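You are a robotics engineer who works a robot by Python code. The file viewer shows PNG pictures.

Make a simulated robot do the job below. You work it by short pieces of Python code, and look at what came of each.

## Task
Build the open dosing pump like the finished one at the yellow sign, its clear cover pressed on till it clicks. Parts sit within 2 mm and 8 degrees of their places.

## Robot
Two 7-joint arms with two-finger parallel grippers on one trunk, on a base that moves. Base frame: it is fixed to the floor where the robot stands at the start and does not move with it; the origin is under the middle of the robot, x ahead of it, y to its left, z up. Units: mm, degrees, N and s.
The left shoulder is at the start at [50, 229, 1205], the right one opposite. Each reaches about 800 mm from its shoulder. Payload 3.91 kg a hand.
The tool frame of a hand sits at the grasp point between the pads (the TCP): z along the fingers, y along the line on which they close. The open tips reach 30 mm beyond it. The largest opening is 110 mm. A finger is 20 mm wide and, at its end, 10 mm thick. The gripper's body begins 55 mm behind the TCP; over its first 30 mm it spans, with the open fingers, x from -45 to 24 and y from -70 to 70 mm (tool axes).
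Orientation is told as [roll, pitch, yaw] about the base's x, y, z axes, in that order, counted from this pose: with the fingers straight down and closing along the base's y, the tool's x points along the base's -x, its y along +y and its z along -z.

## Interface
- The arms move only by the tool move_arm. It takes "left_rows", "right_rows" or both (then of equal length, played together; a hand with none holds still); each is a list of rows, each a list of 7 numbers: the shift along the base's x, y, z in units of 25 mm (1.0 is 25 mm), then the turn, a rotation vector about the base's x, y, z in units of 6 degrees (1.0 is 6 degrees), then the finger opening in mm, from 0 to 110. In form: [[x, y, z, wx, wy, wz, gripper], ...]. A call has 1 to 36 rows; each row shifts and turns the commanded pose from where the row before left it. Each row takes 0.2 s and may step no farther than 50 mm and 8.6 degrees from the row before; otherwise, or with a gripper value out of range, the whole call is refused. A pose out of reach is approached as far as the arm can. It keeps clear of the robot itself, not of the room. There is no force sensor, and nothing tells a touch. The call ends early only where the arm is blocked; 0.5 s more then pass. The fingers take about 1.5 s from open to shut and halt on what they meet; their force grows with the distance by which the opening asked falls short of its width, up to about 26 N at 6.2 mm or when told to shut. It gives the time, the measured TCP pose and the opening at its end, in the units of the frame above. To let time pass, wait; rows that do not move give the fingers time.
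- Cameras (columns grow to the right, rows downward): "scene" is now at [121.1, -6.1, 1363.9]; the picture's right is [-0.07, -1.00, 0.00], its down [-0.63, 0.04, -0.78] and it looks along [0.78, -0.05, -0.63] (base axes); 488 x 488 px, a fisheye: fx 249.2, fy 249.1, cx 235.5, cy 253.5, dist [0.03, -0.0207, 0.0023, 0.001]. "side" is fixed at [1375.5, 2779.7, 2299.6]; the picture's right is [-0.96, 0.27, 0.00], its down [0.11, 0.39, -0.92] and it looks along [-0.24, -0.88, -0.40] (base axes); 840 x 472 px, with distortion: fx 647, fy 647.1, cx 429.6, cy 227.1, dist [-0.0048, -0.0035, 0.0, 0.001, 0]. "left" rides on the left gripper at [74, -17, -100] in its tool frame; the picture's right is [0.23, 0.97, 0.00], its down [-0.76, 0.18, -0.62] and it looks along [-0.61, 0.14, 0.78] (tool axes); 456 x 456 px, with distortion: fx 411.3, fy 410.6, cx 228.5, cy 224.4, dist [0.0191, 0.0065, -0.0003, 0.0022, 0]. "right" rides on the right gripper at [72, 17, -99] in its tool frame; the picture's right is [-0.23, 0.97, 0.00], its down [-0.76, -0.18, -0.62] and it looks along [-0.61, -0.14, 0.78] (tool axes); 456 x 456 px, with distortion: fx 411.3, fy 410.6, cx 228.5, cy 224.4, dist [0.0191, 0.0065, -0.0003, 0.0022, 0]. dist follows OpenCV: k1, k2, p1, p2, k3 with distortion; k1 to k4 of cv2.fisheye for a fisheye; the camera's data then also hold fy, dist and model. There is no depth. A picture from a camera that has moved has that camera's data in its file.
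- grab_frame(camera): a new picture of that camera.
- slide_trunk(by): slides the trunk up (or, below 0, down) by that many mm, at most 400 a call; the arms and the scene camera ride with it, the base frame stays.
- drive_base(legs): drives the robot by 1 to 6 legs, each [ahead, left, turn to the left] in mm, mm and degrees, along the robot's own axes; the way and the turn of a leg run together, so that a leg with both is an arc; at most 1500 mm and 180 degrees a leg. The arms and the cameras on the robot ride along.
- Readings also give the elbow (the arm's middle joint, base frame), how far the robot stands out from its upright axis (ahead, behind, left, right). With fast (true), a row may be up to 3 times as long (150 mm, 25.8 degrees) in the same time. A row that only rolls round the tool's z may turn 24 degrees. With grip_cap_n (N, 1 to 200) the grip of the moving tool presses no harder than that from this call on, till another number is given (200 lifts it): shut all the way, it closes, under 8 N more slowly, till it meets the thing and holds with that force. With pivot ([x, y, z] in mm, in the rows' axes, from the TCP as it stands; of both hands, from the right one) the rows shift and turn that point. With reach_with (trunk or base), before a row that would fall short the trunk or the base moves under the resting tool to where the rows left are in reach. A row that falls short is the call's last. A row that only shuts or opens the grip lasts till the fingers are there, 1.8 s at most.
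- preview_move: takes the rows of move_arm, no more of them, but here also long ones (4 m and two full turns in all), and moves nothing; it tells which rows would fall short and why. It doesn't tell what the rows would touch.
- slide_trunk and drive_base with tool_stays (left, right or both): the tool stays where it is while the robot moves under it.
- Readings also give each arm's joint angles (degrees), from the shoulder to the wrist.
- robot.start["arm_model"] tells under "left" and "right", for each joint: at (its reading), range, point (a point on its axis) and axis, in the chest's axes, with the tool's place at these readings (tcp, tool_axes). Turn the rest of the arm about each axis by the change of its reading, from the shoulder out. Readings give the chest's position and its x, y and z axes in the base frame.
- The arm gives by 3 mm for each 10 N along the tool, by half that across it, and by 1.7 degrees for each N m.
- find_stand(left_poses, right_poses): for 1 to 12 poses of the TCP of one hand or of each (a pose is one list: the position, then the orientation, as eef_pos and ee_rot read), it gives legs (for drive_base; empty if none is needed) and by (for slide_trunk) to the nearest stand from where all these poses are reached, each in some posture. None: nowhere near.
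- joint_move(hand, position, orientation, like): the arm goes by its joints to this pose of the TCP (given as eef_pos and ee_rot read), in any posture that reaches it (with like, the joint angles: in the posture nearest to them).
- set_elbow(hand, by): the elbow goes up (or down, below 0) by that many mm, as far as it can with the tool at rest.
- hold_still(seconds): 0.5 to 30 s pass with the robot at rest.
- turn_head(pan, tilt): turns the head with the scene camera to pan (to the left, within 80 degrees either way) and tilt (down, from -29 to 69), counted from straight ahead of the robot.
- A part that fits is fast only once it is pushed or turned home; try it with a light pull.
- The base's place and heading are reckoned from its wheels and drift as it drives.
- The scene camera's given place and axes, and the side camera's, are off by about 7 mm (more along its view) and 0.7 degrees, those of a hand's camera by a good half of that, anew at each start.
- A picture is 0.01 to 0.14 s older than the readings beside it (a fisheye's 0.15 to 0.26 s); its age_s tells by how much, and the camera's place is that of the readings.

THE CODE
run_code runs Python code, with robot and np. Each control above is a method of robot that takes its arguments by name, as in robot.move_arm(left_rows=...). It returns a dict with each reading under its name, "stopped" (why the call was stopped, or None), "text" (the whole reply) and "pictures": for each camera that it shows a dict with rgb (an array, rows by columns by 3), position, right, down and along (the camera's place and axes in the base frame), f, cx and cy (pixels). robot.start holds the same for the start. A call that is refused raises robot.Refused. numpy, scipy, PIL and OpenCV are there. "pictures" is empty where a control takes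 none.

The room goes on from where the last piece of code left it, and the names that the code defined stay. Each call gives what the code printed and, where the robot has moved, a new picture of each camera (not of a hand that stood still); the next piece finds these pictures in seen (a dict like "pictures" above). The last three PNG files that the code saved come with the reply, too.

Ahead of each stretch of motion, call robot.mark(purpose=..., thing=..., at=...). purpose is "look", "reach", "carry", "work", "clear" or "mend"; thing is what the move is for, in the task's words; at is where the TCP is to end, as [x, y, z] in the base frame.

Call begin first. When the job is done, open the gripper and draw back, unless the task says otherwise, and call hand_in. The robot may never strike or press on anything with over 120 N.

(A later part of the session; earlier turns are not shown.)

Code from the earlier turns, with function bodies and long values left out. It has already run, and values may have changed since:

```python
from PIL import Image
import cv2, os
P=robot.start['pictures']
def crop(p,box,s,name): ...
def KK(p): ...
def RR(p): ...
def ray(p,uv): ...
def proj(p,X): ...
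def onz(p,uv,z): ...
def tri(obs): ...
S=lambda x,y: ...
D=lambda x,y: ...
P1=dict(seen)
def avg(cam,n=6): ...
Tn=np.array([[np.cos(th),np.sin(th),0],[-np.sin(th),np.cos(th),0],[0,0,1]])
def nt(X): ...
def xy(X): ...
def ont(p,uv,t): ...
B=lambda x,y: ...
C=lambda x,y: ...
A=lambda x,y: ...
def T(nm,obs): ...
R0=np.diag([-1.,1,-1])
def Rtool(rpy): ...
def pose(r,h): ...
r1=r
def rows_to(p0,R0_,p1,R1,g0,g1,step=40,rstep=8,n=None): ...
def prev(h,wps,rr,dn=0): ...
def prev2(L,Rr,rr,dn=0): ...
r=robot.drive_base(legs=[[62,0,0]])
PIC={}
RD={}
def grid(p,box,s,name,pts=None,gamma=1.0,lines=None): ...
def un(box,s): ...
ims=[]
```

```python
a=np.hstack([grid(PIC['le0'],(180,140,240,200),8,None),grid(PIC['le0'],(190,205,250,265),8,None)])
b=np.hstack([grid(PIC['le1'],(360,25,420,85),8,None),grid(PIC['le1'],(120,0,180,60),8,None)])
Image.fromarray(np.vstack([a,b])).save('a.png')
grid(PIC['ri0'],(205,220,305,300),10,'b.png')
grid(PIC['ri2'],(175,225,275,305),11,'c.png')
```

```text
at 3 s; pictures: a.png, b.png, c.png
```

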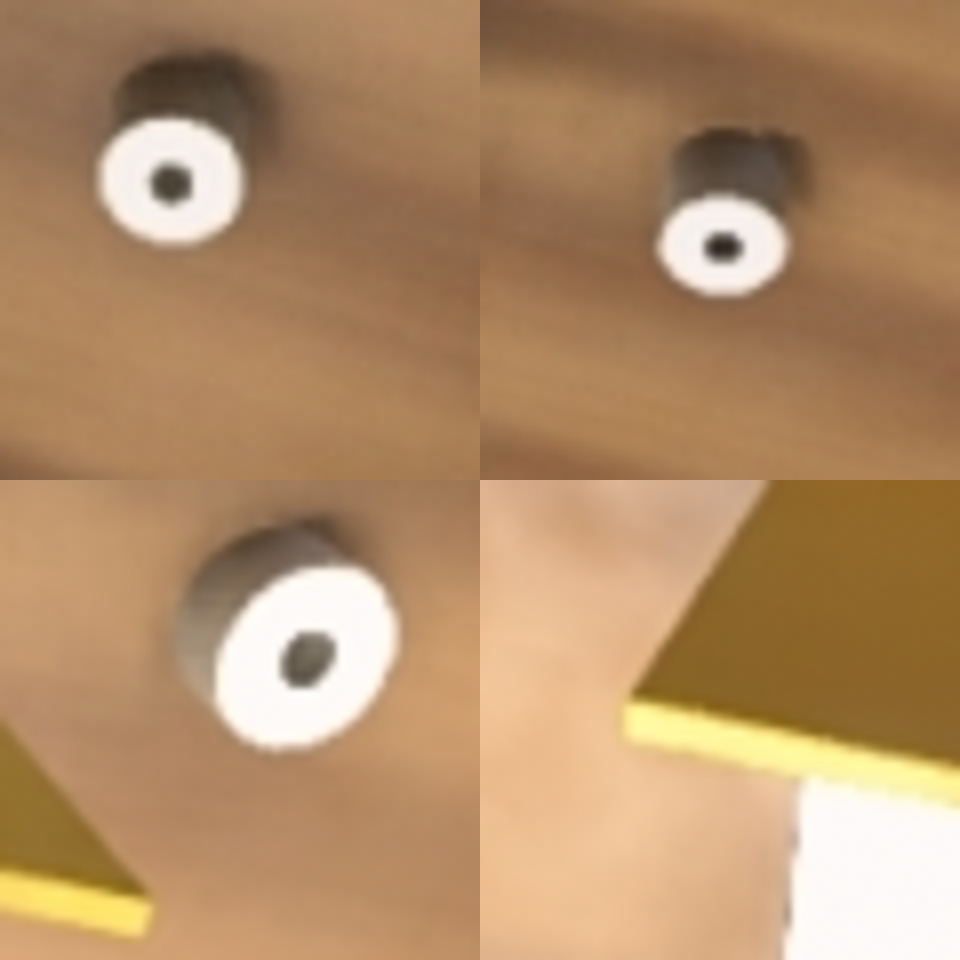

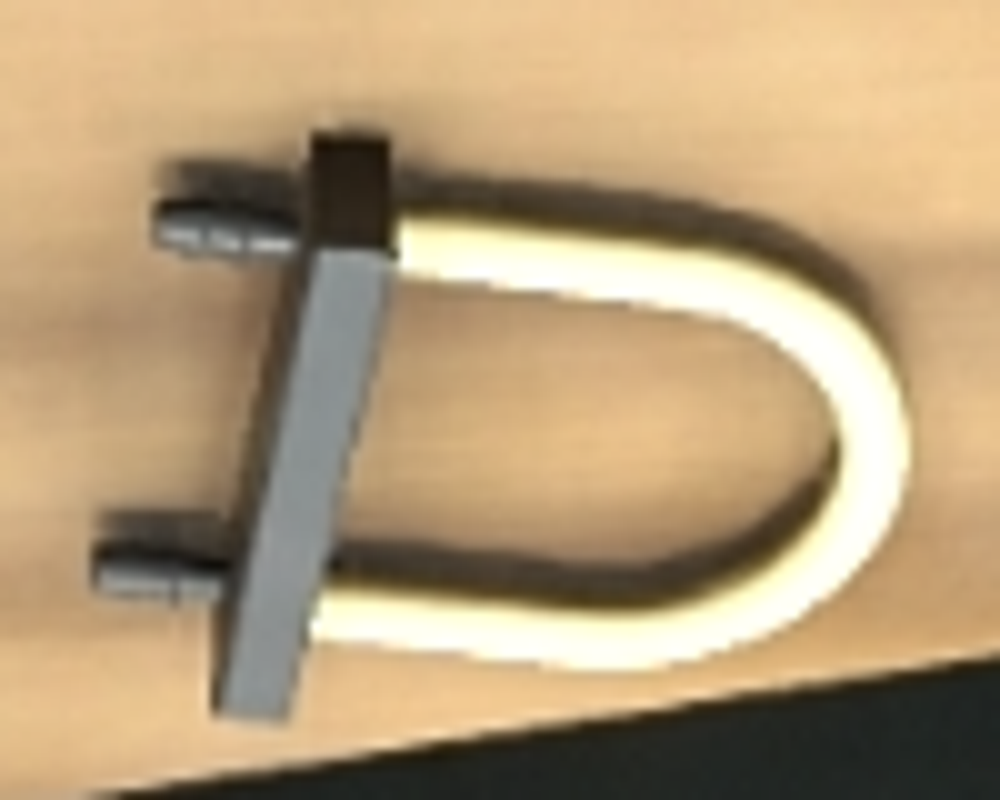

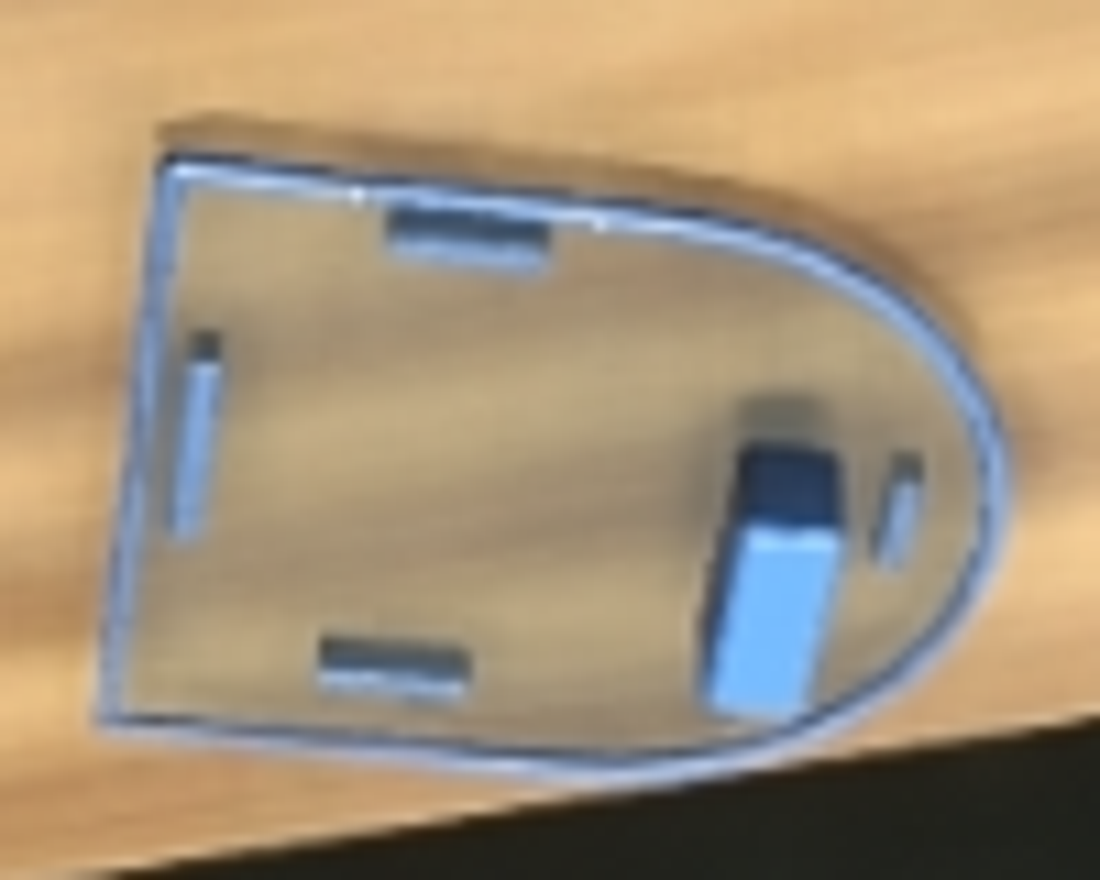

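```python
src=r'''
import numpy as np, cv2
def rv(w): return cv2.Rodrigues(np.radians(np.array(w,float)))[0]
def lg(R): return np.degrees(cv2.Rodrigues(R)[0].ravel())
def rz(a):
    a=np.radians(a);c,s=np.cos(a),np.sin(a);return np.array([[c,-s,0],[s,c,0],[0,0,1.]])
def cproj(p,c):
    x=c[...,0]/c[...,2];y=c[...,1]/c[...,2];d=p['dist']
    if p['model']=='fisheye':
        r=np.sqrt(x*x+y*y)+1e-12;t=np.arctan(r);t2=t*t;k=t*(1+t2*(d[0]+t2*(d[1]+t2*(d[2]+t2*d[3]))))/r;X=x*k;Y=y*k
    else:
        r2=x*x+y*y;k=1+r2*(d[0]+r2*(d[1]+r2*d[4]));X=x*k+2*d[2]*x*y+d[3]*(r2+2*x*x);Y=y*k+d[2]*(r2+2*y*y)+2*d[3]*x*y
    return np.stack([p['f']*X+p['cx'],p['fy']*Y+p['cy']],-1)
class Trk(dict):
    def __init__(s,V): s.V=V; s.used=set()
    def __getitem__(s,k):
        v=s.V[k]; s.used.add(k); return v
def solve(V,PR,blocks,it=6,free=None,huber=2.5):
    deps=[]
    for b in blocks:
        t=Trk(V); b(t); deps.append([k for k in t.used if k in PR and (free is None or k in free)])
    names=sorted(set(k for d in deps for k in d)); ix={};n=0
    for k in names: m=np.size(V[k]); ix[k]=slice(n,n+m); n+=m
    for _ in range(it):
        H=np.zeros((n,n));g=np.zeros(n);cost=0
        for k in names:
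            w=1/np.broadcast_to(PR[k][1],np.size(V[k]))**2; s=ix[k]
            H[s,s]+=np.diag(w); g[s]+=w*(np.atleast_1d(V[k])-PR[k][0])
        for b,d in zip(blocks,deps):
            if not d: continue
            r=b(V); cols=[];J=[]
            for k in d:
                v0=V[k]
                for j in range(np.size(v0)):
                    if np.ndim(v0)==0: V[k]=v0+1e-3
                    else: v=v0.copy(); v[j]+=1e-3; V[k]=v
                    J.append((b(V)-r)/1e-3); cols.append(ix[k].start+j)
                V[k]=v0
            J=np.array(J).T; w=np.minimum(1,huber/(np.abs(r)+1e-9))
            H[np.ix_(cols,cols)]+=J.T@(J*w[:,None]); g[cols]+=J.T@(r*w); cost+=(r*r*w).sum()
        dx=-np.linalg.solve(H,g)
        for k in names: V[k]=V[k]+(dx[ix[k]] if np.ndim(V[k]) else dx[ix[k]][0])
        if np.abs(dx).max()<.004: break
    C=np.linalg.inv(H)
    return cost,{k:np.sqrt(np.diag(C)[ix[k]]) for k in names},(C,ix)
'''
open('ba.py','w').write(src); exec(src)
V={};PR={};OBS={};EXTRA={};HELD={}
def par(k,v,s):
    V[k]=np.array(v,float) if np.ndim(v) else float(v); PR[k]=(np.array(v,float),np.array(s,float))
MN={'left':(np.array([72.5,-18,-98.8]),np.array([[0.2275,0.9738,0],[-0.7618,0.178,-0.6229],[-0.6066,0.1417,0.7823]]).T),
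    'right':(np.array([71.9,17.2,-99.6]),np.array([[-0.2275,0.9738,0],[-0.7618,-0.178,-0.6229],[-0.6066,-0.1417,0.7823]]).T)}
for h in MN:
    u,s,vt=np.linalg.svd(MN[h][1]); MN[h]=(MN[h][0],u@vt)
    par('nom_'+h,[0]*6,[1.5]*3+[.2]*3); par('mnt_'+h,[0]*6,[3.5]*3+[.35]*3)
for c in ('scene','side'): par('mnt_'+c,[0]*6,[5,5,8,.5,.5,.5])
par('st0',[0]*3,[3,3,.3]); par('st1',[0]*3,[1.5,1.5,.15]); V['st2']=np.zeros(3)
def stand(V,p,t,R):
    if p['stand']==2: return t,R
    s=V['st%d'%p['stand']]; Z=rz(s[2]); c=np.array([200.*p['stand'],0,0]); return Z@(t-c)+c+[s[0],s[1],0],Z@R
def reg(k):
    p=PIC[k]; p['tc']=nt(p['position']); p['Rc']=Tn@RR(p)
    if p['cam'] in MN:
        t,R=pose(RD[k],p['cam']); p['th']=nt(t); p['Rh']=Tn@R; p['op']=RD[k][p['cam']+'_opening']
        par('h_'+k,[0]*6,[.6]*3+[.1]*3)
        def b(V,k=k,p=p):
            d=V['h_'+k]; t=p['th']+d[:3]; R=rv(d[3:])@p['Rh']; m=V['nom_'+p['cam']]; M=MN[p['cam']]
            return np.r_[(t+R@(M[0]+m[:3])-p['tc'])/.5,lg(R@M[1]@rv(m[3:])@p['Rc'].T)/.1]
        EXTRA['cam_'+k]=b
    elif p['cam']=='scene': par('h_'+k,[0]*6,[.5]*3+[.08]*3)
def hand(V,k):
    p=PIC[k]; d=V['h_'+k]; return stand(V,p,p['th']+d[:3],rv(d[3:])@p['Rh'])
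def mount(V,h):
    m=V['mnt_'+h]; M=MN[h]; return M[0]+m[:3],M[1]@rv(m[3:])
def cam(V,k):
    p=PIC[k]; c=p['cam']; m=V['mnt_'+c]
    if c in MN:
        t,R=hand(V,k); a,Bm=mount(V,c); return t+R@a,R@Bm
    t,R=p['tc']+p['Rc']@m[:3],p['Rc']@rv(m[3:])
    if c=='side': return t,R
    d=V['h_'+k]; return stand(V,p,t+d[:3],rv(d[3:])@R)
def objpose(V,o,k):
    if o=='W': return np.zeros(3),np.eye(3)
    if o=='H': return hand(V,k)
    q=V['o_'+o]
    if o in HELD:
        t,R=hand(V,k); return t+R@q[:3],R@rv(q[3:])@HELD[o]
    if len(q)==6: return np.array([q[0],q[1],V['zt']+q[3]]),rv([q[4],q[5],0])@rz(q[2])
    return np.array([q[0],q[1],V['zt']]),rz(q[2])
def wpts(V,o,k,L):
    t,R=objpose(V,o,k); return np.asarray(L,float)@R.T+t
def pw(k,X,V_=None):
    t,R=cam(V if V_ is None else V_,k); return cproj(PIC[k],(np.asarray(X,float)-t)@R)
def ev(e,V): return eval(e,{'np':np,'__builtins__':{}},V)
def ob(k,o,f,items,s=.4):
    for e,q in items: OBS.setdefault((k,o),{})[e]=(np.array(f(*q)),s)
def mkblock(k,o):
    D_=OBS[(k,o)]; code=compile('['+','.join('('+e+')' for e in D_)+']','','eval'); uv=np.array([a[0] for a in D_.values()]); sg=np.array([a[1] for a in D_.values()])[:,None]
    return lambda V:((pw(k,wpts(V,o,k,ev(code,V)),V)-uv)/sg).ravel()
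def run(show=(),it=8,thr=2.5,free=None):
    global SD,COV
    bl={ko:mkblock(*ko) for ko in OBS if OBS[ko]}
    c,SD,COV=solve(V,PR,list(bl.values())+list(EXTRA.values()),it=it,free=free)
    print('cost',round(c),'n',sum(len(b(V)) for b in list(bl.values())+list(EXTRA.values())))
    for ko,b in bl.items():
        for (e,a),q in zip(OBS[ko].items(),b(V).reshape(-1,2)):
            if np.abs(q).max()>thr: print(' res',ko,e,q*a[1])
    sh(*show)
def sh(*ks):
    for k in ks: print(k,np.round(V[k],2),'+-',SD.get(k))
for k in PIC: reg(k)
par('zt',857,10)
for k,v in dict(O=[827,-33,0],M=[640,150,0],rot=[705,280,20],r1=[493,226,0],r2=[580,275,0],tube=[668,-80,-100],cov=[905,-230,-105]).items(): par('o_'+k,v,[40,40,30])
for k,v in dict(pu0=-55,pu1=55,pv=70,pz=3,bu0=-45,bu1=45,bv=60,bz=6,sz=68,fu=-43,fv=43,fz=48,rp=16.7,mz=72,hz=72,cu=55,cv=43,cz=78,pinz=22,hubz=24,rolz=17,tu0=36,tu1=43,tv=37,tz=25,cvz=9,fw=10).items(): par(k,v,10)
par('tu0',36,.01); par('fw',10,.5); par('fl',30,.5); par('rolz',17,3); par('pz',3,1.5); par('cvz',9,3)
par('sgL',[565,215,986],30); par('sgR',[565,78,986],30); par('fo_left',0,.4); par('fo_right',0,.4)
I=lambda x,y:(x,y)
f=un((140,20),5.5)
ob('le1','M',f,[('pu1,-pv,pz',(68,592)),('pu1,pv,pz',(842,727)),('bu1,-bv,bz',(120,541)),('0,-rp,mz',(425,458)),('0,rp,mz',(656,504)),('0,0,hz',(541,487)),('cu,-cv,cz',(186,776)),('cu,cv,cz',(741,870))])
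ob('le1','rot',un((295,135),12),[('-rp,0,pinz',(397,394)),('rp,0,pinz',(473,708)),('0,0,hubz',(443,568))],.3)
ob('le1','O',un((0,160),8),[('pu0,pv,pz',(820,224)),('pu1,pv,pz',(810,838)),('bu0,bv,bz',(750,297)),('bu1,bv,bz',(752,787)),('0,0,sz',(134,753)),('fu,fv,fz',(517,447))])
f=un((0,0),2.8)
ob('le2','M',f,[('pu1,-pv,pz',(445,179)),('pu1,pv,pz',(877,265)),('bu1,-bv,bz',(474,148)),('0,-rp,mz',(656,52)),('0,rp,mz',(790,81)),('0,0,hz',(724,67)),('cu,-cv,cz',(515,255)),('cu,cv,cz',(832,316))],.5)
ob('le2','O',f,[('pu0,pv,pz',(291,383)),('pu1,pv,pz',(286,637)),('bu0,bv,bz',(263,412)),('bu1,bv,bz',(262,614))],.5)
ob('le2','rot',un((320,80),12),[('-rp,0,pinz',(392,368)),('rp,0,pinz',(462,748)),('0,0,hubz',(433,573))],.3)
f=un((180,40),4)
ob('ri1','O',f,[('pu0,-pv,pz',(596,681)),('bu0,-bv,bz',(633,712)),('bu1,-bv,bz',(662,940)),('fu,-fv,fz',(741,790))],.5)
ob('ri1','tube',f,[('tu1,-tv,tz',(525,119)),('tu0,-tv,tz',(567,119)),('tu1,tv,tz',(484,453)),('tu0,tv,tz',(521,452)),('tu1,-tv,0',(510,88)),('tu0,-tv,0',(553,87))],.5)
ob('ri1','cov',f,[('cu,-cv,cvz',(102,943))],.6)
f=un((150,0),3.6)
ob('ri2','O',f,[('pu0,-pv,pz',(623,585)),('pu1,-pv,pz',(666,887)),('bu0,-bv,bz',(658,618)),('bu1,-bv,bz',(687,857)),('fu,-fv,fz',(763,682))],.5)
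ob('ri2','tube',f,[('tu1,tv,tz',(508,329)),('tu0,tv,tz',(546,328))],.5)
ob('ri2','cov',un((175,225),11),[('cu,-cv,cvz',(162,163)),('cu,cv,cvz',(95,730))],.5)
ob('ri0','tube',un((205,220),10),[('tu1,-tv,tz',(318,250)),('tu0,-tv,tz',(396,256)),('tu1,tv,tz',(222,718)),('tu0,tv,tz',(290,722)),('tu1,-tv,0',(312,135)),('tu0,-tv,0',(388,138))],.5)
ob('le0','r1',un((180,140),8),[('0,0,rolz',(171,182))],.3); ob('le0','r2',un((190,205),8),[('0,0,rolz',(243,246))],.3); ob('le1','r2',un((360,25),8),[('0,0,rolz',(308,178))],.3)
ob('le1','W',un((360,25),8),[('sgL',(150,440))],.7); ob('le1','W',un((120,0),8),[('sgR',(145,240))],.7)
for k,f,d in [('sc2',un((65,240),4.5),dict(O=[(623,316),(880,297),(624,170),(849,159),(744,163)],M=[(531,441)],r2=(118,621),r1=(181,800),sg=[(114,515),(467,533)])),
              ('sc1',un((85,230),5),dict(O=[(594,311),(860,294),(596,170),(833,160),(720,150)],M=[(498,436)],r2=(64,621),r1=(126,801),sg=[(73,481),(436,486)])),
              ('sc0',un((130,195),6),dict(O=[(690,312),(945,325),(697,197),(932,207),(826,165)],M=[(594,401)],r2=(150,522),r1=(202,673),sg=[(238,340),(570,355)]))]:
    ob(k,'O',f,zip(['pu0,pv,pz','pu0,-pv,pz','pu1,pv,pz','pu1,-pv,pz','0,0,sz'],d['O']),.6); ob(k,'M',f,[('pu1,-pv,pz',d['M'][0])],.6)
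    ob(k,'r1',f,[('0,0,rolz',d['r1'])],.4); ob(k,'r2',f,[('0,0,rolz',d['r2'])],.4); ob(k,'W',f,zip(['sgL','sgR'],d['sg']),.7)
del OBS[('sc0','W')]['sgL']
ob('sc2','rot',un((65,240),4.5),[('rp,0,pinz',(183,374)),('-rp,0,pinz',(200,419))],.5)
ob('sc2','M',un((65,240),4.5),[('0,-rp,mz',(383,482))],.5); ob('sc1','M',un((85,230),5),[('0,-rp,mz',(347,460))],.5)
ob('sc2','cov',un((65,240),4.5),[('cu,-cv,cvz',(1119,202)),('cu,cv,cvz',(1131,111))],.8)
f=un((345,215),8)
ob('si0','r1',f,[('0,0,rolz',(920,435))],.5); ob('si0','r2',f,[('0,0,rolz',(793,485))],.5); ob('si0','O',f,[('0,0,sz',(320,213))],.5); ob('si0','W',f,[('sgL',(790,268)),('sgR',(747,170))],.6)
ob('le2','H',un((0,80),6),[('fw,-55-fo_left,fl',(344,128)),('-fw,-55-fo_left,fl',(354,440))],.5); ob('le2','H',un((330,145),6),[('fw,55+fo_left,fl',(258,127)),('-fw,55+fo_left,fl',(128,377))],.5)
ob('ri2','H',un((30,160),6),[('fw,-55-fo_right,fl',(306,113)),('-fw,-55-fo_right,fl',(429,344))],.5); ob('ri2','H',un((350,95),6),[('fw,55+fo_right,fl',(152,133)),('-fw,55+fo_right,fl',(157,428))],.5)
import time; t0=time.time()
run([k for k in PR if not k.startswith('h_')]); print(time.time()-t0)
```

```text
cost 52 n 258
nom_left [-0.07 -0.12  0.26 -0.09 -0.1   0.02] +- [0.44 0.44 0.43 0.08 0.08 0.07]
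mnt_left [-0.24  4.78 -0.94  0.07  0.07  0.44] +- [0.58 0.44 0.94 0.17 0.14 0.08]
nom_right [-0.18 -0.09 -0.24  0.02  0.04 -0.01] +- [0.44 0.44 0.43 0.08 0.08 0.07]
mnt_right [ 5.89  2.5  -4.68  0.41 -0.12 -0.28] +- [0.6  0.67 1.01 0.17 0.21 0.1 ]
mnt_scene [-3.37  1.71 16.4   0.66  0.09 -0.79] +- [2.06 2.19 1.56 0.2  0.18 0.16]
mnt_side [-0.53 -0.12 -2.05  0.08 -0.49 -0.05] +- [4.89 4.91 7.73 0.1  0.09 0.35]
st0 [-0.54  0.93 -0.04] +- [1.37 1.59 0.13]
st1 [-0.51 -0.32  0.04] +- [0.57 0.73 0.07]
zt 855.84 +- [2.18]
o_O [850.49 -32.5    1.62] +- [1.58 0.91 0.16]
o_M [645.66 152.81   1.76] +- [0.89 0.72 0.16]
o_rot [720.59 271.24  32.95] +- [1.42 1.53 0.48]
o_r1 [502.44 225.61   0.  ] +- [ 1.01  1.05 30.  ]
o_r2 [586.02 277.43   0.  ] +- [ 1.03  1.26 30.  ]
o_tube [ 680.41  -76.49 -102.86] +- [1.02 0.87 0.25]
o_cov [ 923.66 -231.15 -111.56] +- [3.13 1.97 0.52]
pu0 -55.93 +- [0.63]
pu1 61.83 +- [0.58]
pv 71.88 +- [0.35]
pz 3.62 +- [1.19]
bu0 -44.04 +- [0.7]
bu1 49.45 +- [0.69]
bv 63.33 +- [0.34]
bz 6.16 +- [1.43]
sz 64.92 +- [1.3]
fu -42.54 +- [2.66]
fv 43.59 +- [0.9]
fz 44.25 +- [3.33]
rp 17.04 +- [0.16]
mz 67.44 +- [1.61]
hz 69.09 +- [1.74]
cu 55.65 +- [0.77]
cv 44.68 +- [0.34]
cz 71.26 +- [1.83]
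pinz 19.79 +- [2.24]
hubz 21.79 +- [2.26]
rolz 16.25 +- [1.63]
tu0 36.0 +- [0.01]
tu1 45.02 +- [0.27]
tv 39.43 +- [0.27]
tz 21.04 +- [0.69]
cvz 9.11 +- [2.54]
fw 9.66 +- [0.09]
fl 30.06 +- [0.49]
sgL [584.97 222.93 987.62] +- [1.05 1.4  2.75]
sgR [589.54  79.09 985.02] +- [0.94 0.66 2.35]
fo_left 0.18 +- [0.34]
fo_right -0.23 +- [0.34]
0.6167347431182861
at 3 s; pictures: none, as the robot has not moved
```

```python
def prevz(h,wps,rr,dn=0,dz=0): prev(h,[(a,b,c-dz,d) for a,b,c,d in wps],rr,dn)
for dn in (0,35):
    print('dn',dn)
    prevz('left',[(720,271,960,33),(720,271,895,33),(850,-49,1000,92),(850,-49,940,92),(586,277,1030,20),(586,277,890,20)],r,dn)
    prevz('left',[(600,310,1040,20),(510,330,950,0),(502,226,925,0),(502,226,890,0),(502,226,915,0),(510,330,950,0),(600,310,1040,20),(850,-15,1000,92),(850,-15,940,92)],r,dn,75)
    prevz('right',[(670,-116,1060,-90),(670,-116,960,-193),(670,-116,890,-193),(891,-31,1000,-88),(891,-31,935,-88)],r,dn)
    prevz('right',[(670,-116,1060,-90),(931,-212,960,-201),(931,-212,895,-201),(830,-33,1000,-88),(830,-33,960,-88)],r,dn,-40)
```

```text
dn 0
left every row is in reach
left every row is in reach
right right hand would fall short: row 9, 10 (row 9: the arm is stretched; short by 11.0 mm and 0.0 degrees; no clear posture reaches the last pose from here; it does with the base 100.0 mm ahead and 0.0 to the left; it does with the tool turned by [19.0, -23.0, 0.0] degrees about the base axes; with reach_with the robot looks for a place from which the rows are in reach)
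right right hand would fall short: row 4, 5, 6 (row 4: the arm is stretched; short by 8.0 mm and 2.0 degrees; another posture of the arm reaches the last pose; with reach_with the robot looks for a place from which the rows are in reach)
dn 35
left every row is in reach
left left hand would fall short: row 6 (row 6: joint 4 at its end (1 is at the shoulder); short by 36.0 mm and 0.0 degrees; another posture of the arm reaches the last pose; with reach_with the robot looks for a place from which the rows are in reach)
right every row is in reach
right every row is in reach
at 3 s; pictures: scene, side
```

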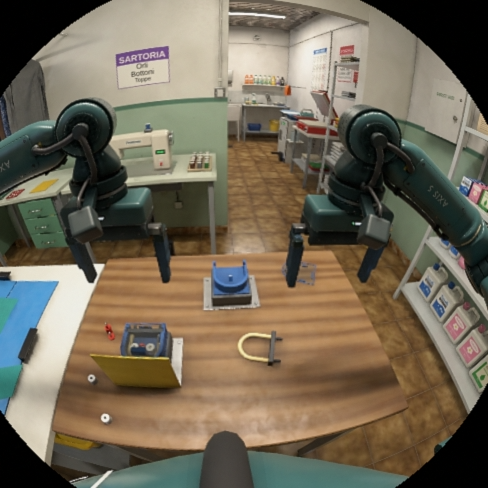

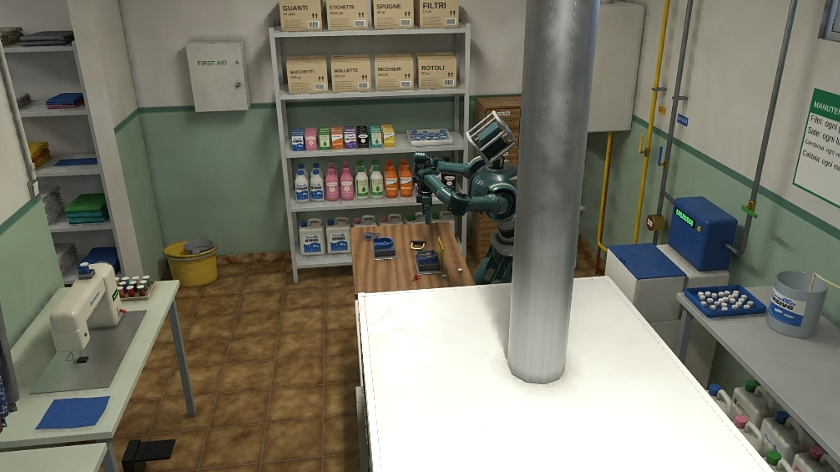

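```python
def RW(yaw): return rz(yaw)@R0
CMD={}
for h,k in (('left','le2'),('right','ri2')):
    t,R=hand(V,k); CMD[h]=[t.copy(),R.copy(),110.]
def plan(h,wps):
    # wps: (pos, R or yaw, opening, max step mm per row[, max turn per row])
    t,R,g=CMD[h]; rows=[]
    for w in wps:
        p1=np.array(w[0],float); R1=RW(w[1]) if np.ndim(w[1])==0 else w[1]; g1=w[2]; st=w[3]; rs=w[4] if len(w)>4 else 8.2
        d=p1-t; wv=lg(R1@R.T); n=max(1,int(np.ceil(max(np.linalg.norm(d)/st,np.linalg.norm(wv)/rs)-1e-6)))
        for i in range(n): rows.append([float(x) for x in np.r_[xy(d)/n/25,xy(wv)/n/6,g+(g1-g)*(i+1)/n]])
        t,R,g=p1,R1,g1
    return rows,[t,R,g]
def go(h,wps,purpose=None,thing=None,other=None,**kw):
    global r
    rows,end=plan(h,wps); a={h+'_rows':rows}; ends={h:end}
    if other:
        o='right' if h=='left' else 'left'; ro,eo=plan(o,other); ends[o]=eo
        while len(ro)<len(rows): ro.append([0]*6+[eo[2]])
        while len(rows)<len(ro): rows.append([0]*6+[end[2]])
        a[o+'_rows']=ro
    pv=robot.preview_move(**a)['text']
    if 'short' in pv: print('NOT MOVED',pv); return False
    if purpose: robot.mark(purpose=purpose,thing=thing,at=[round(float(x),1) for x in xy(end[0])])
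    r=robot.move_arm(**a,**kw)
    for o in ends:
        CMD[o]=ends[o]; t,R=pose(r,o)
        print(o,'rows',len(rows),'t',r['time'],'stopped',r['stopped'],'at',nt(t),'err',nt(t)-ends[o][0],lg(Tn@R@ends[o][1].T),'open',r[o+'_opening'],'j',r[o+'_joint angles'],'chest z',r['chest position'][2])
    return True
def grip(h,g,purpose=None,thing=None,**kw):
    return go(h,[(CMD[h][0],CMD[h][1],g,10)],purpose,thing,**kw)
CUR=2; CNT={'left':2,'right':2,'scene':2}
def snap(h,n=6):
    CNT[h]+=1; k=h[:2]+str(CNT[h]); PIC[k]=dict(avg(h,n),cam=h,stand=CUR); RD[k]=r; reg(k); print('pic',k); return k
go('left',[([712,255,1000],28,50,42),([720.6,271.2,955],33,40,25)],'reach','the red rotor')
k=snap('left'); grid(PIC[k],(0,0,456,300),2.8,'a.png')
```

```text
left rows 7 t 5.0 stopped None at [720.27 272.14 955.9 ] err [-0.33  0.94  0.9 ] [ 0.   0.  -0.2] open 40.0 j [91.0, 56.7, -101.6, 101.7, -91.7, 79.4, -102.2] chest z 1202.5
pic le3
at 5 s; pictures: scene, left, side, a.png
```

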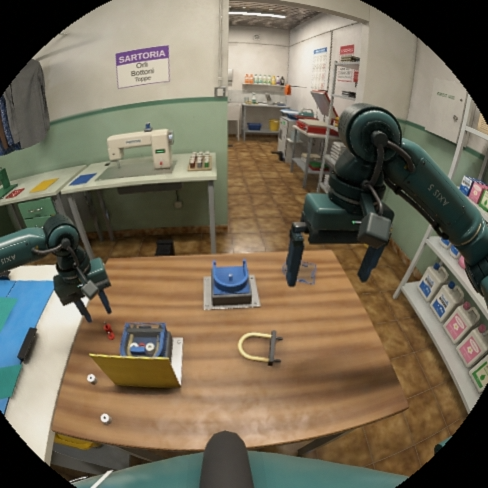

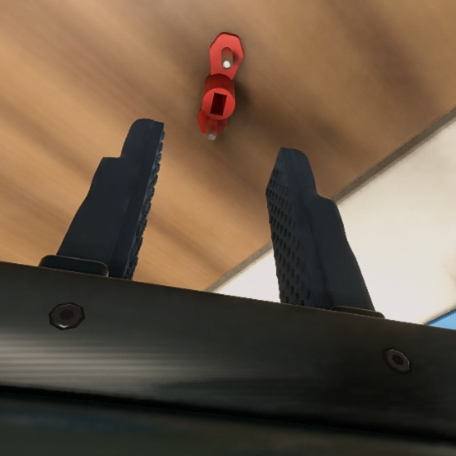

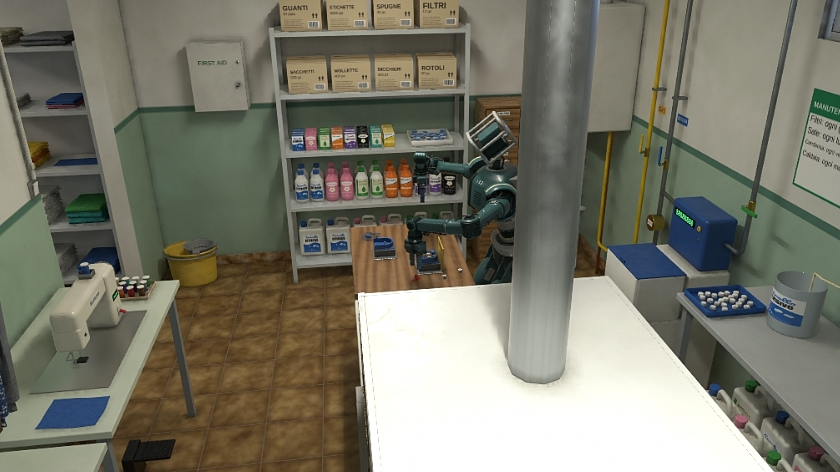

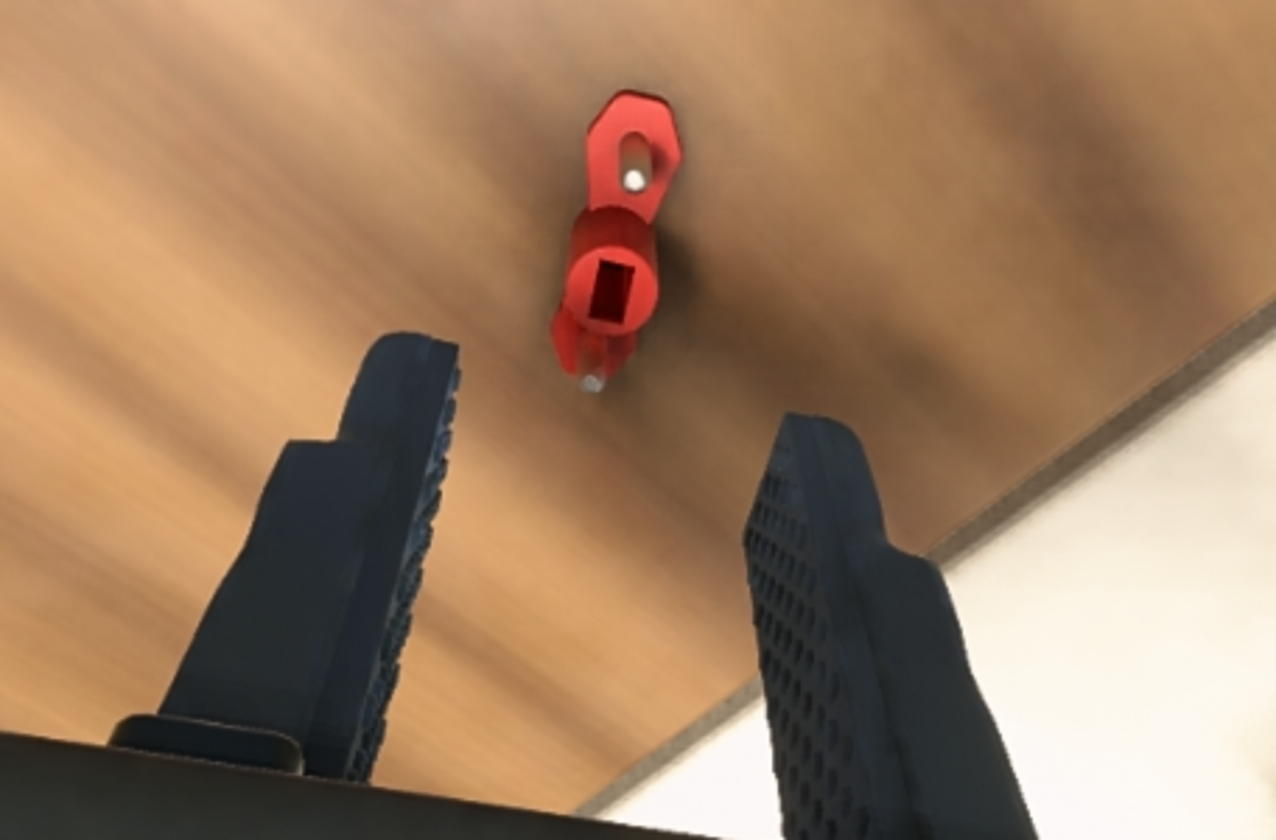

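```python
def pe(k,o,es): return pw(k,wpts(V,o,k,[ev(e,V) for e in es]))
q=pe('le3','rot',['-rp,0,pinz','rp,0,pinz','0,0,hubz']); print(q)
grid(PIC['le3'],(180,25,270,150),9,'a.png',q,gamma=.7)
q=pe('le3','H',['fw,-20,fl','-fw,-20,fl','fw,20,fl','-fw,20,fl'])
grid(PIC['le3'],(120,105,320,215),6,'b.png',q,gamma=.6)
```

```text
[[225.53  65.58]
 [210.09 137.05]
 [217.3  105.11]]
at 5 s; pictures: a.png, b.png
```

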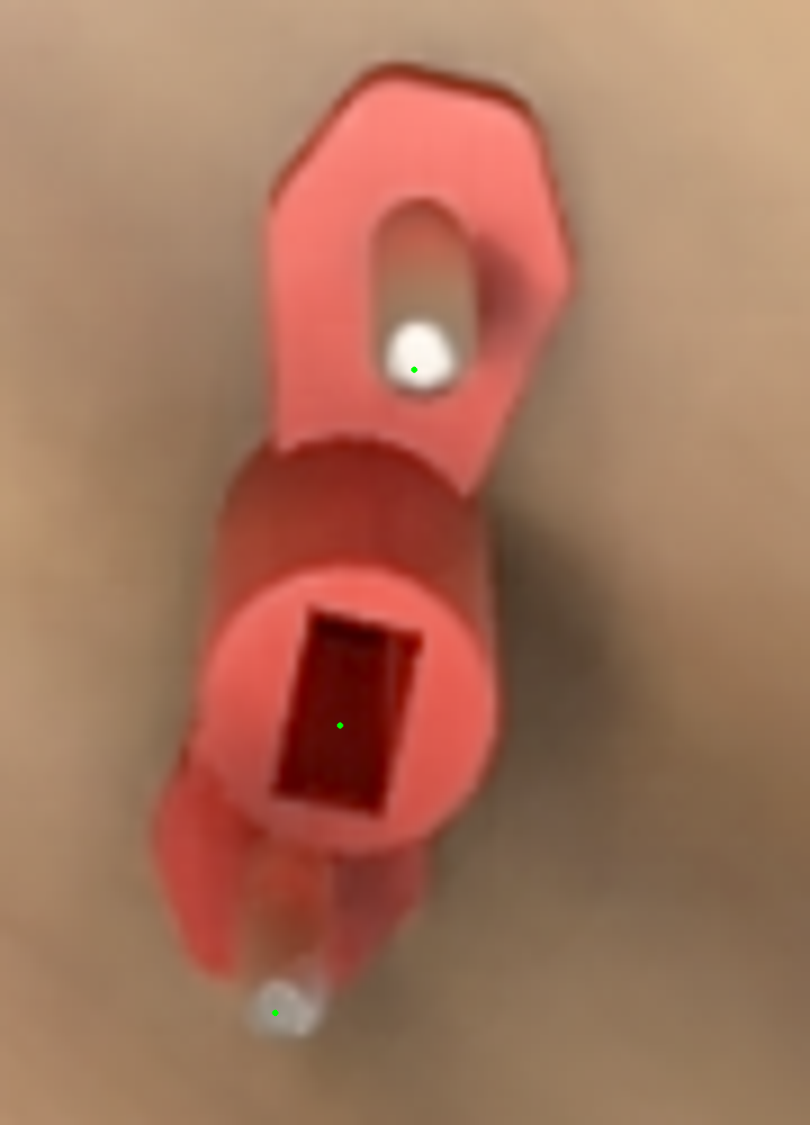

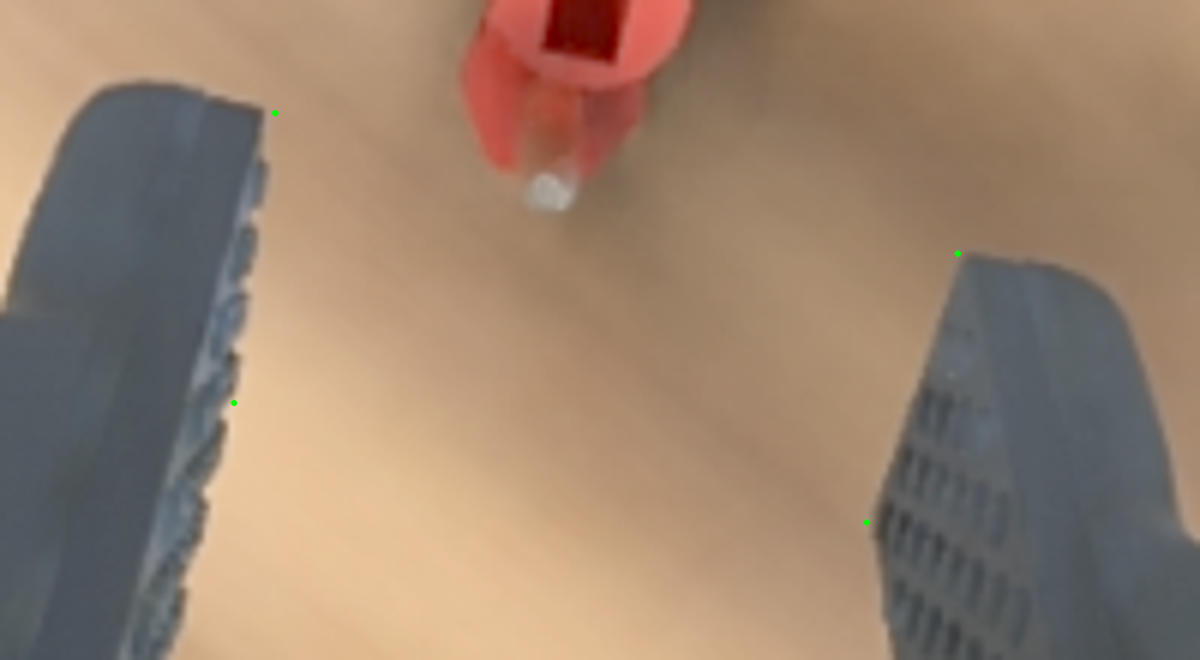

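```python
par('sa',4.7,2); par('sb',2.8,2); par('armz',3,2)
ob('le3','rot',un((180,25),9),[('-rp,0,pinz',(420,358)),('rp,0,pinz',(282,1010)),('0,0,hubz',(348,711)),('-sa,-sb,hubz',(309,606)),('-sa,sb,hubz',(424,633)),('sa,sb,hubz',(384,817)),('sa,-sb,hubz',(272,795)),('-rp,0,armz',(424,248))],.3)
ob('le3','H',un((120,105),6),[('fw,-20-fo_left,fl',(264,109)),('fw,20+fo_left,fl',(962,252)),('-fw,20+fo_left,fl',(874,530))],.4)
PR['fo_left']=(np.array(0.),np.array(.7)); PR['fo_right']=(np.array(0.),np.array(.7))
run(['mnt_left','zt','o_rot','o_O','rp','pinz','hubz','armz','sa','sb','fo_left','fw','fl','h_le3'])
print(hand(V,'le3')[0]-CMD['left'][0],lg(hand(V,'le3')[1]@CMD['left'][1].T))
```

```text
cost 71 n 286
mnt_left [ 0.18  4.87 -2.11  0.18  0.04  0.41] +- [0.4  0.3  0.66 0.13 0.1  0.07]
zt 857.54 +- [1.84]
o_rot [718.69 269.97  33.07] +- [0.68 0.68 0.24]
o_O [848.8  -32.52   1.66] +- [1.23 0.78 0.15]
rp 17.01 +- [0.13]
pinz 20.86 +- [1.33]
hubz 22.4 +- [1.33]
armz 3.36 +- [1.44]
sa 4.86 +- [0.08]
sb 2.87 +- [0.07]
fo_left 0.65 +- [0.14]
fw 9.81 +- [0.07]
fl 30.11 +- [0.49]
h_le3 [-0.29 -0.44  0.16  0.07  0.03  0.03] +- [0.41 0.41 0.43 0.08 0.08 0.08]
[-0.62  0.5   1.06] [ 0.07  0.03 -0.17]
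at 5 s; pictures: none, as the robot has not moved
```

```python
def cur(h,k): return hand(V,k)
def tgt(h,k,pos,R):
    # command that brings the true hand (as fitted in picture k) to pos,R
    t,Rh=hand(V,k); R=RW(R) if np.ndim(R)==0 else R
    return CMD[h][0]+np.array(pos)-t, R@Rh.T@CMD[h][1]
o=V['o_rot']; p,R=tgt('left','le3',[o[0],o[1],V['zt']+37],o[2])
go('left',[(p+[0,0,18],R,28,25),(p,R,26,10)],'reach','the red rotor')
k=snap('left')
grip('left',0)
k2=snap('left')
Image.fromarray(np.hstack([grid(PIC[q],(140,60,300,260),4,None,gamma=.7) for q in (k,k2)])).save('a.png')
```

```text
left rows 4 t 6.6 stopped None at [719.85 270.86 893.8 ] err [0.54 1.39 0.32] [ 0.13 -0.42 -0.14] open 25.7 j [83.9, 54.9, -103.7, 99.1, -97.1, 71.9, -101.2] chest z 1202.5
pic le4
left rows 1 t 7.2 stopped None at [718.86 270.72 894.1 ] err [-0.45  1.25  0.62] [ 0.19  0.22 -0.14] open 13.0 j [84.0, 54.7, -103.6, 98.7, -96.5, 72.4, -101.5] chest z 1202.5
pic le5
at 7 s; pictures: scene, left, side, a.png
```

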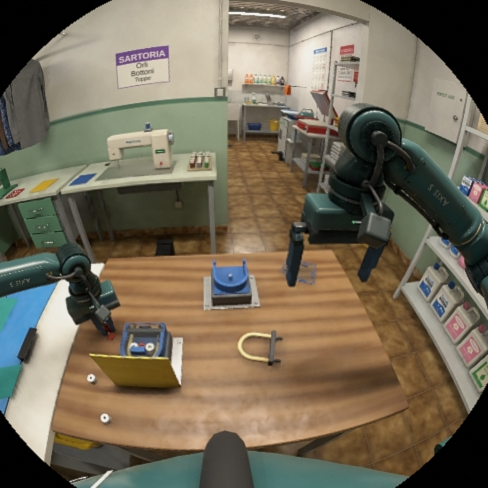

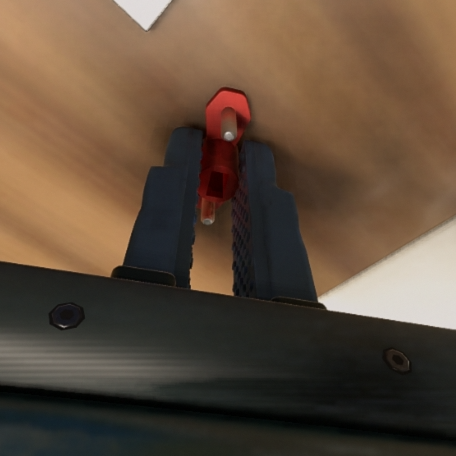

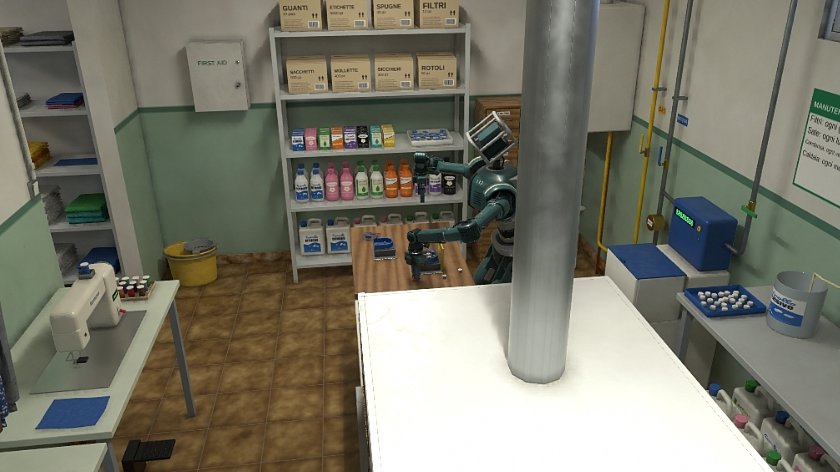

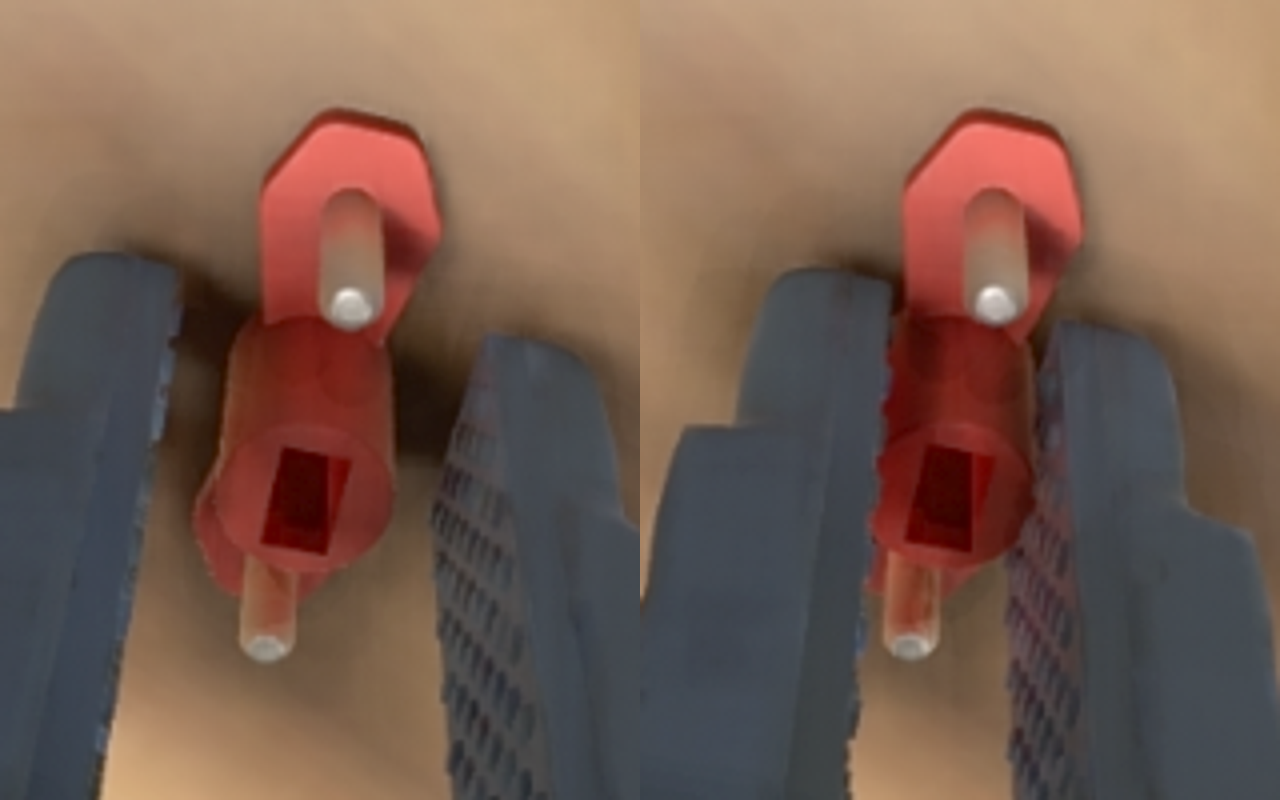

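```python
Image.fromarray(np.hstack([grid(PIC[q],(185,80,260,235),8,None,gamma=.6) for q in ('le4','le5')])).save('a.png')
Image.fromarray(np.hstack([grid(PIC[q],(105,0,180,50),8,None,[pe(q,'M',['pu1,pv,pz'])[0]]) for q in ('le4','le5')])).save('b.png')
for q in ('le3','le4','le5'): print(PIC[q]['tc'],lg(PIC[q]['Rc']@PIC['le4']['Rc'].T),PIC[q]['th'],lg(PIC[q]['Rh']@PIC['le4']['Rh'].T))
```

```text
[ 668.32  216.65 1054.8 ] [ 0.16  0.5  -0.35] [720.27 272.14 955.9 ] [-0.05  0.44 -0.3 ]
[668.03 215.2  993.4 ] [0. 0. 0.] [719.85 270.86 893.8 ] [0. 0. 0.]
[667.58 215.53 993.3 ] [0.06 0.61 0.06] [718.86 270.72 894.1 ] [0.06 0.64 0.  ]
at 7 s; pictures: a.png, b.png
```

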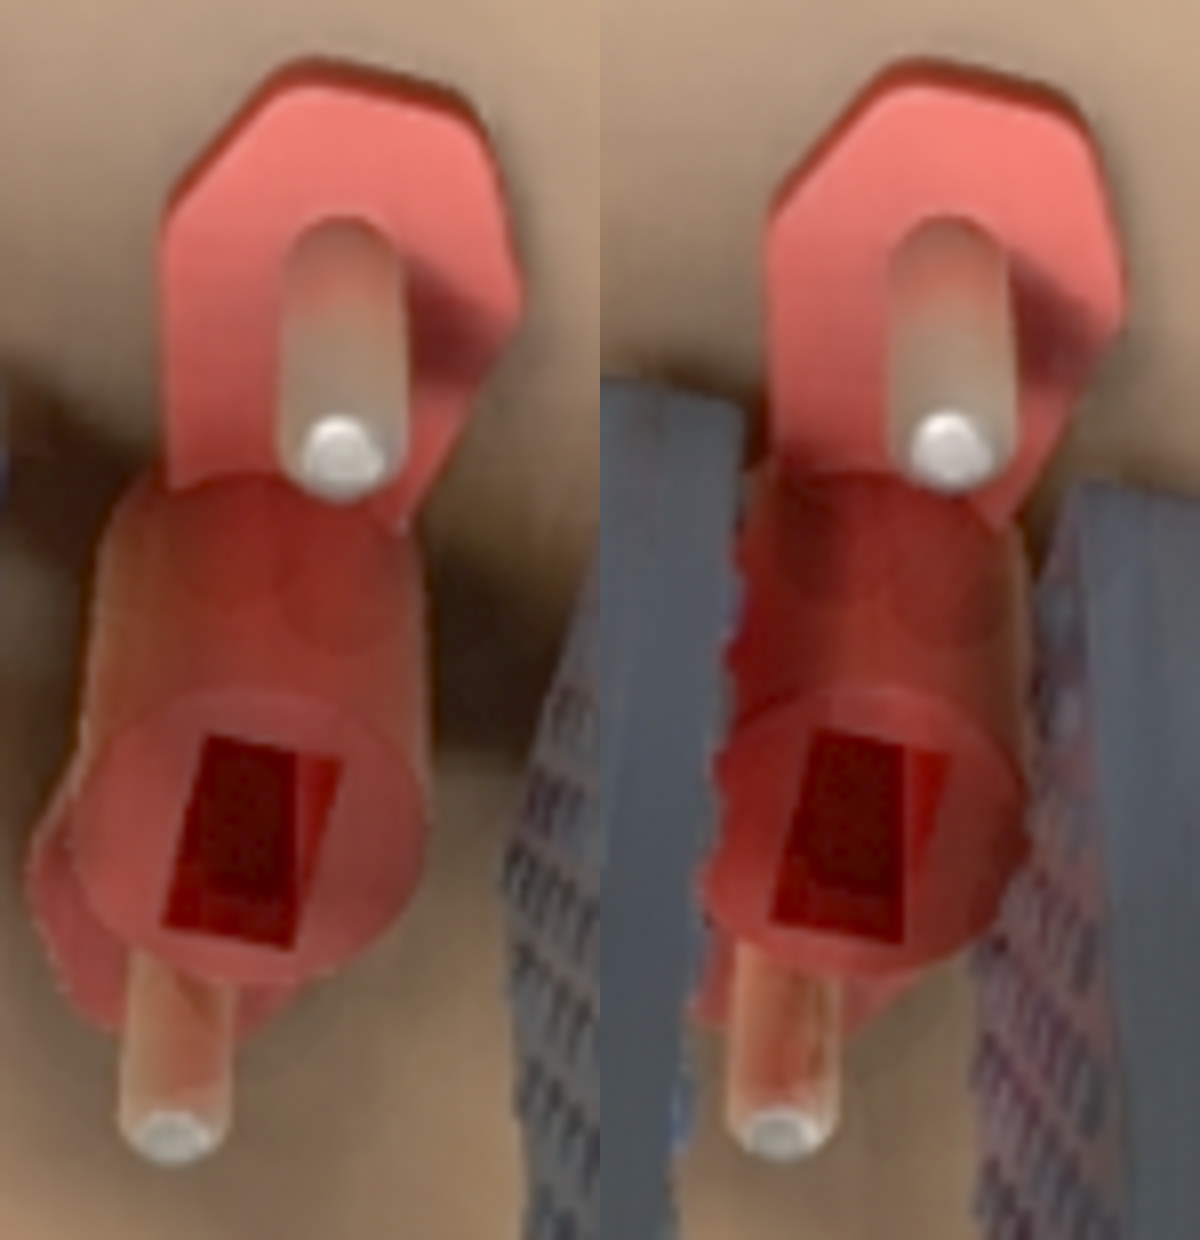

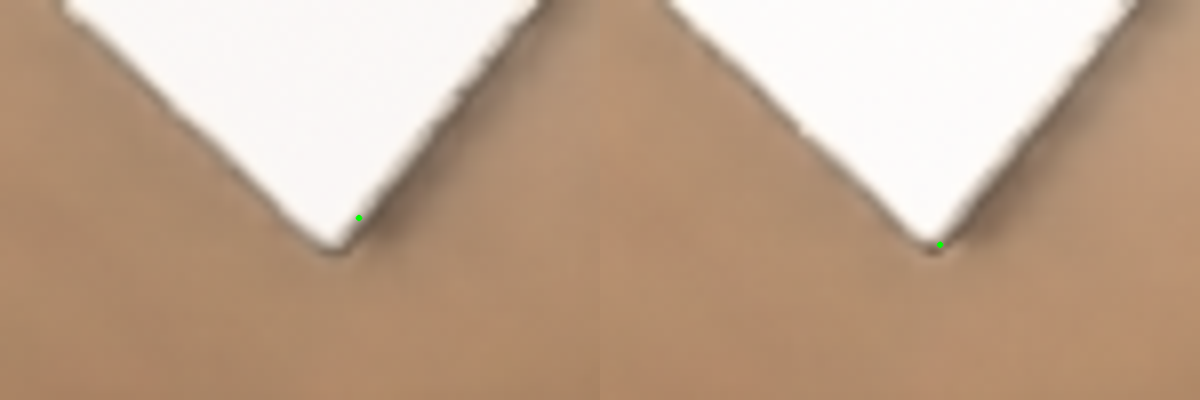

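```python
g=robot.grab_frame(camera='left'); print(g.keys()); print(g['text'])
print(RD['le4']['text']); print(RD['le5']['text'])
for nm,p in [('r4',RD['le4']['pictures'].get('left')),('le4',PIC['le4']),('r5',RD['le5']['pictures'].get('left')),('le5',PIC['le5']),('seen',seen['left'] if 'left' in seen else None),('g',g['pictures']['left'])]:
    if p is None: print(nm,None); continue
    a=cv2.cvtColor(p['rgb'],cv2.COLOR_RGB2GRAY)[0:60,100:190].astype(np.float32); b=cv2.cvtColor(PIC['le5']['rgb'],cv2.COLOR_RGB2GRAY)[0:60,100:190].astype(np.float32)
    W_=np.eye(2,3,dtype=np.float32); cv2.findTransformECC(b,a,W_,cv2.MOTION_TRANSLATION)
    print(nm,p['position'],p['along'].round(4).tolist(),p['age_s'],W_[:,2])
```

```text
dict_keys(['stopped', 'text', 'taken', 'pictures'])
taken
time: 6.6
left_eef_pos: [751.7, 162.8, 893.8]
left_ee_rot: [-0.2, -0.4, 24.7]
left_opening: 25.7
left_joint angles: [83.9, 54.9, -103.7, 99.1, -97.1, 71.9, -101.2]
left_elbow: [566.3, 383.4, 1176.8]
right_eef_pos: [616.4, -263.4, 1127.2]
right_ee_rot: [0.0, -0.1, -8.3]
right_opening: 110.0
right_joint angles: [83.9, 40.4, -60.1, 115.4, -82.8, 115.3, -104.6]
right_elbow: [492.3, -504.1, 1187.4]
left joints allow a turn about the tool's z of: [70.0, -270.0]
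trunk travel left (down, up): [-425.0, 78.0]
robot x, y, heading: [255.9, -47.1, -8.2]
stands out: [507.0, 295.0, 539.0, 486.0]
chest position: [257.8, -49.6, 1202.5]
chest axes: [[0.9895, -0.1442, 0.0], [0.1442, 0.9895, 0.0], [0.0, 0.0, 1.0]]
head pan, tilt: [-3.8, 39.0]
time: 7.2
left_eef_pos: [750.7, 162.8, 894.1]
left_ee_rot: [0.2, 0.1, 24.7]
left_opening: 13.0
left_joint angles: [84.0, 54.7, -103.6, 98.7, -96.5, 72.4, -101.5]
left_elbow: [566.9, 383.4, 1177.4]
right_eef_pos: [616.4, -263.5, 1127.2]
right_ee_rot: [0.0, -0.1, -8.3]
right_opening: 110.0
right_joint angles: [83.9, 40.4, -60.1, 115.4, -82.8, 115.3, -104.6]
right_elbow: [492.3, -504.1, 1187.4]
left joints allow a turn about the tool's z of: [70.0, -270.0]
trunk travel left (down, up): [-425.0, 78.0]
robot x, y, heading: [255.9, -47.1, -8.2]
stands out: [508.0, 295.0, 538.0, 486.0]
chest position: [257.8, -49.6, 1202.5]
chest axes: [[0.9895, -0.1442, 0.0], [0.1442, 0.9895, 0.0], [0.0, 0.0, 1.0]]
head pan, tilt: [-3.8, 39.0]
r4 None
le4 [692.3 115.3 993.4] [0.4982, 0.3825, -0.7781] 0.043 [-0.18  0.45]
r5 None
le5 [691.9 115.7 993.3] [0.4897, 0.3851, -0.7822] 0.044 [-0.  0.]
seen [691.9 115.7 993.3] [0.4897, 0.3851, -0.7822] 0.044 [0.02 0.02]
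g [691.9 115.7 993.3] [0.4897, 0.3851, -0.7822] 0.044 [-0.   -0.03]
at 7 s; pictures: none, as the robot has not moved
```

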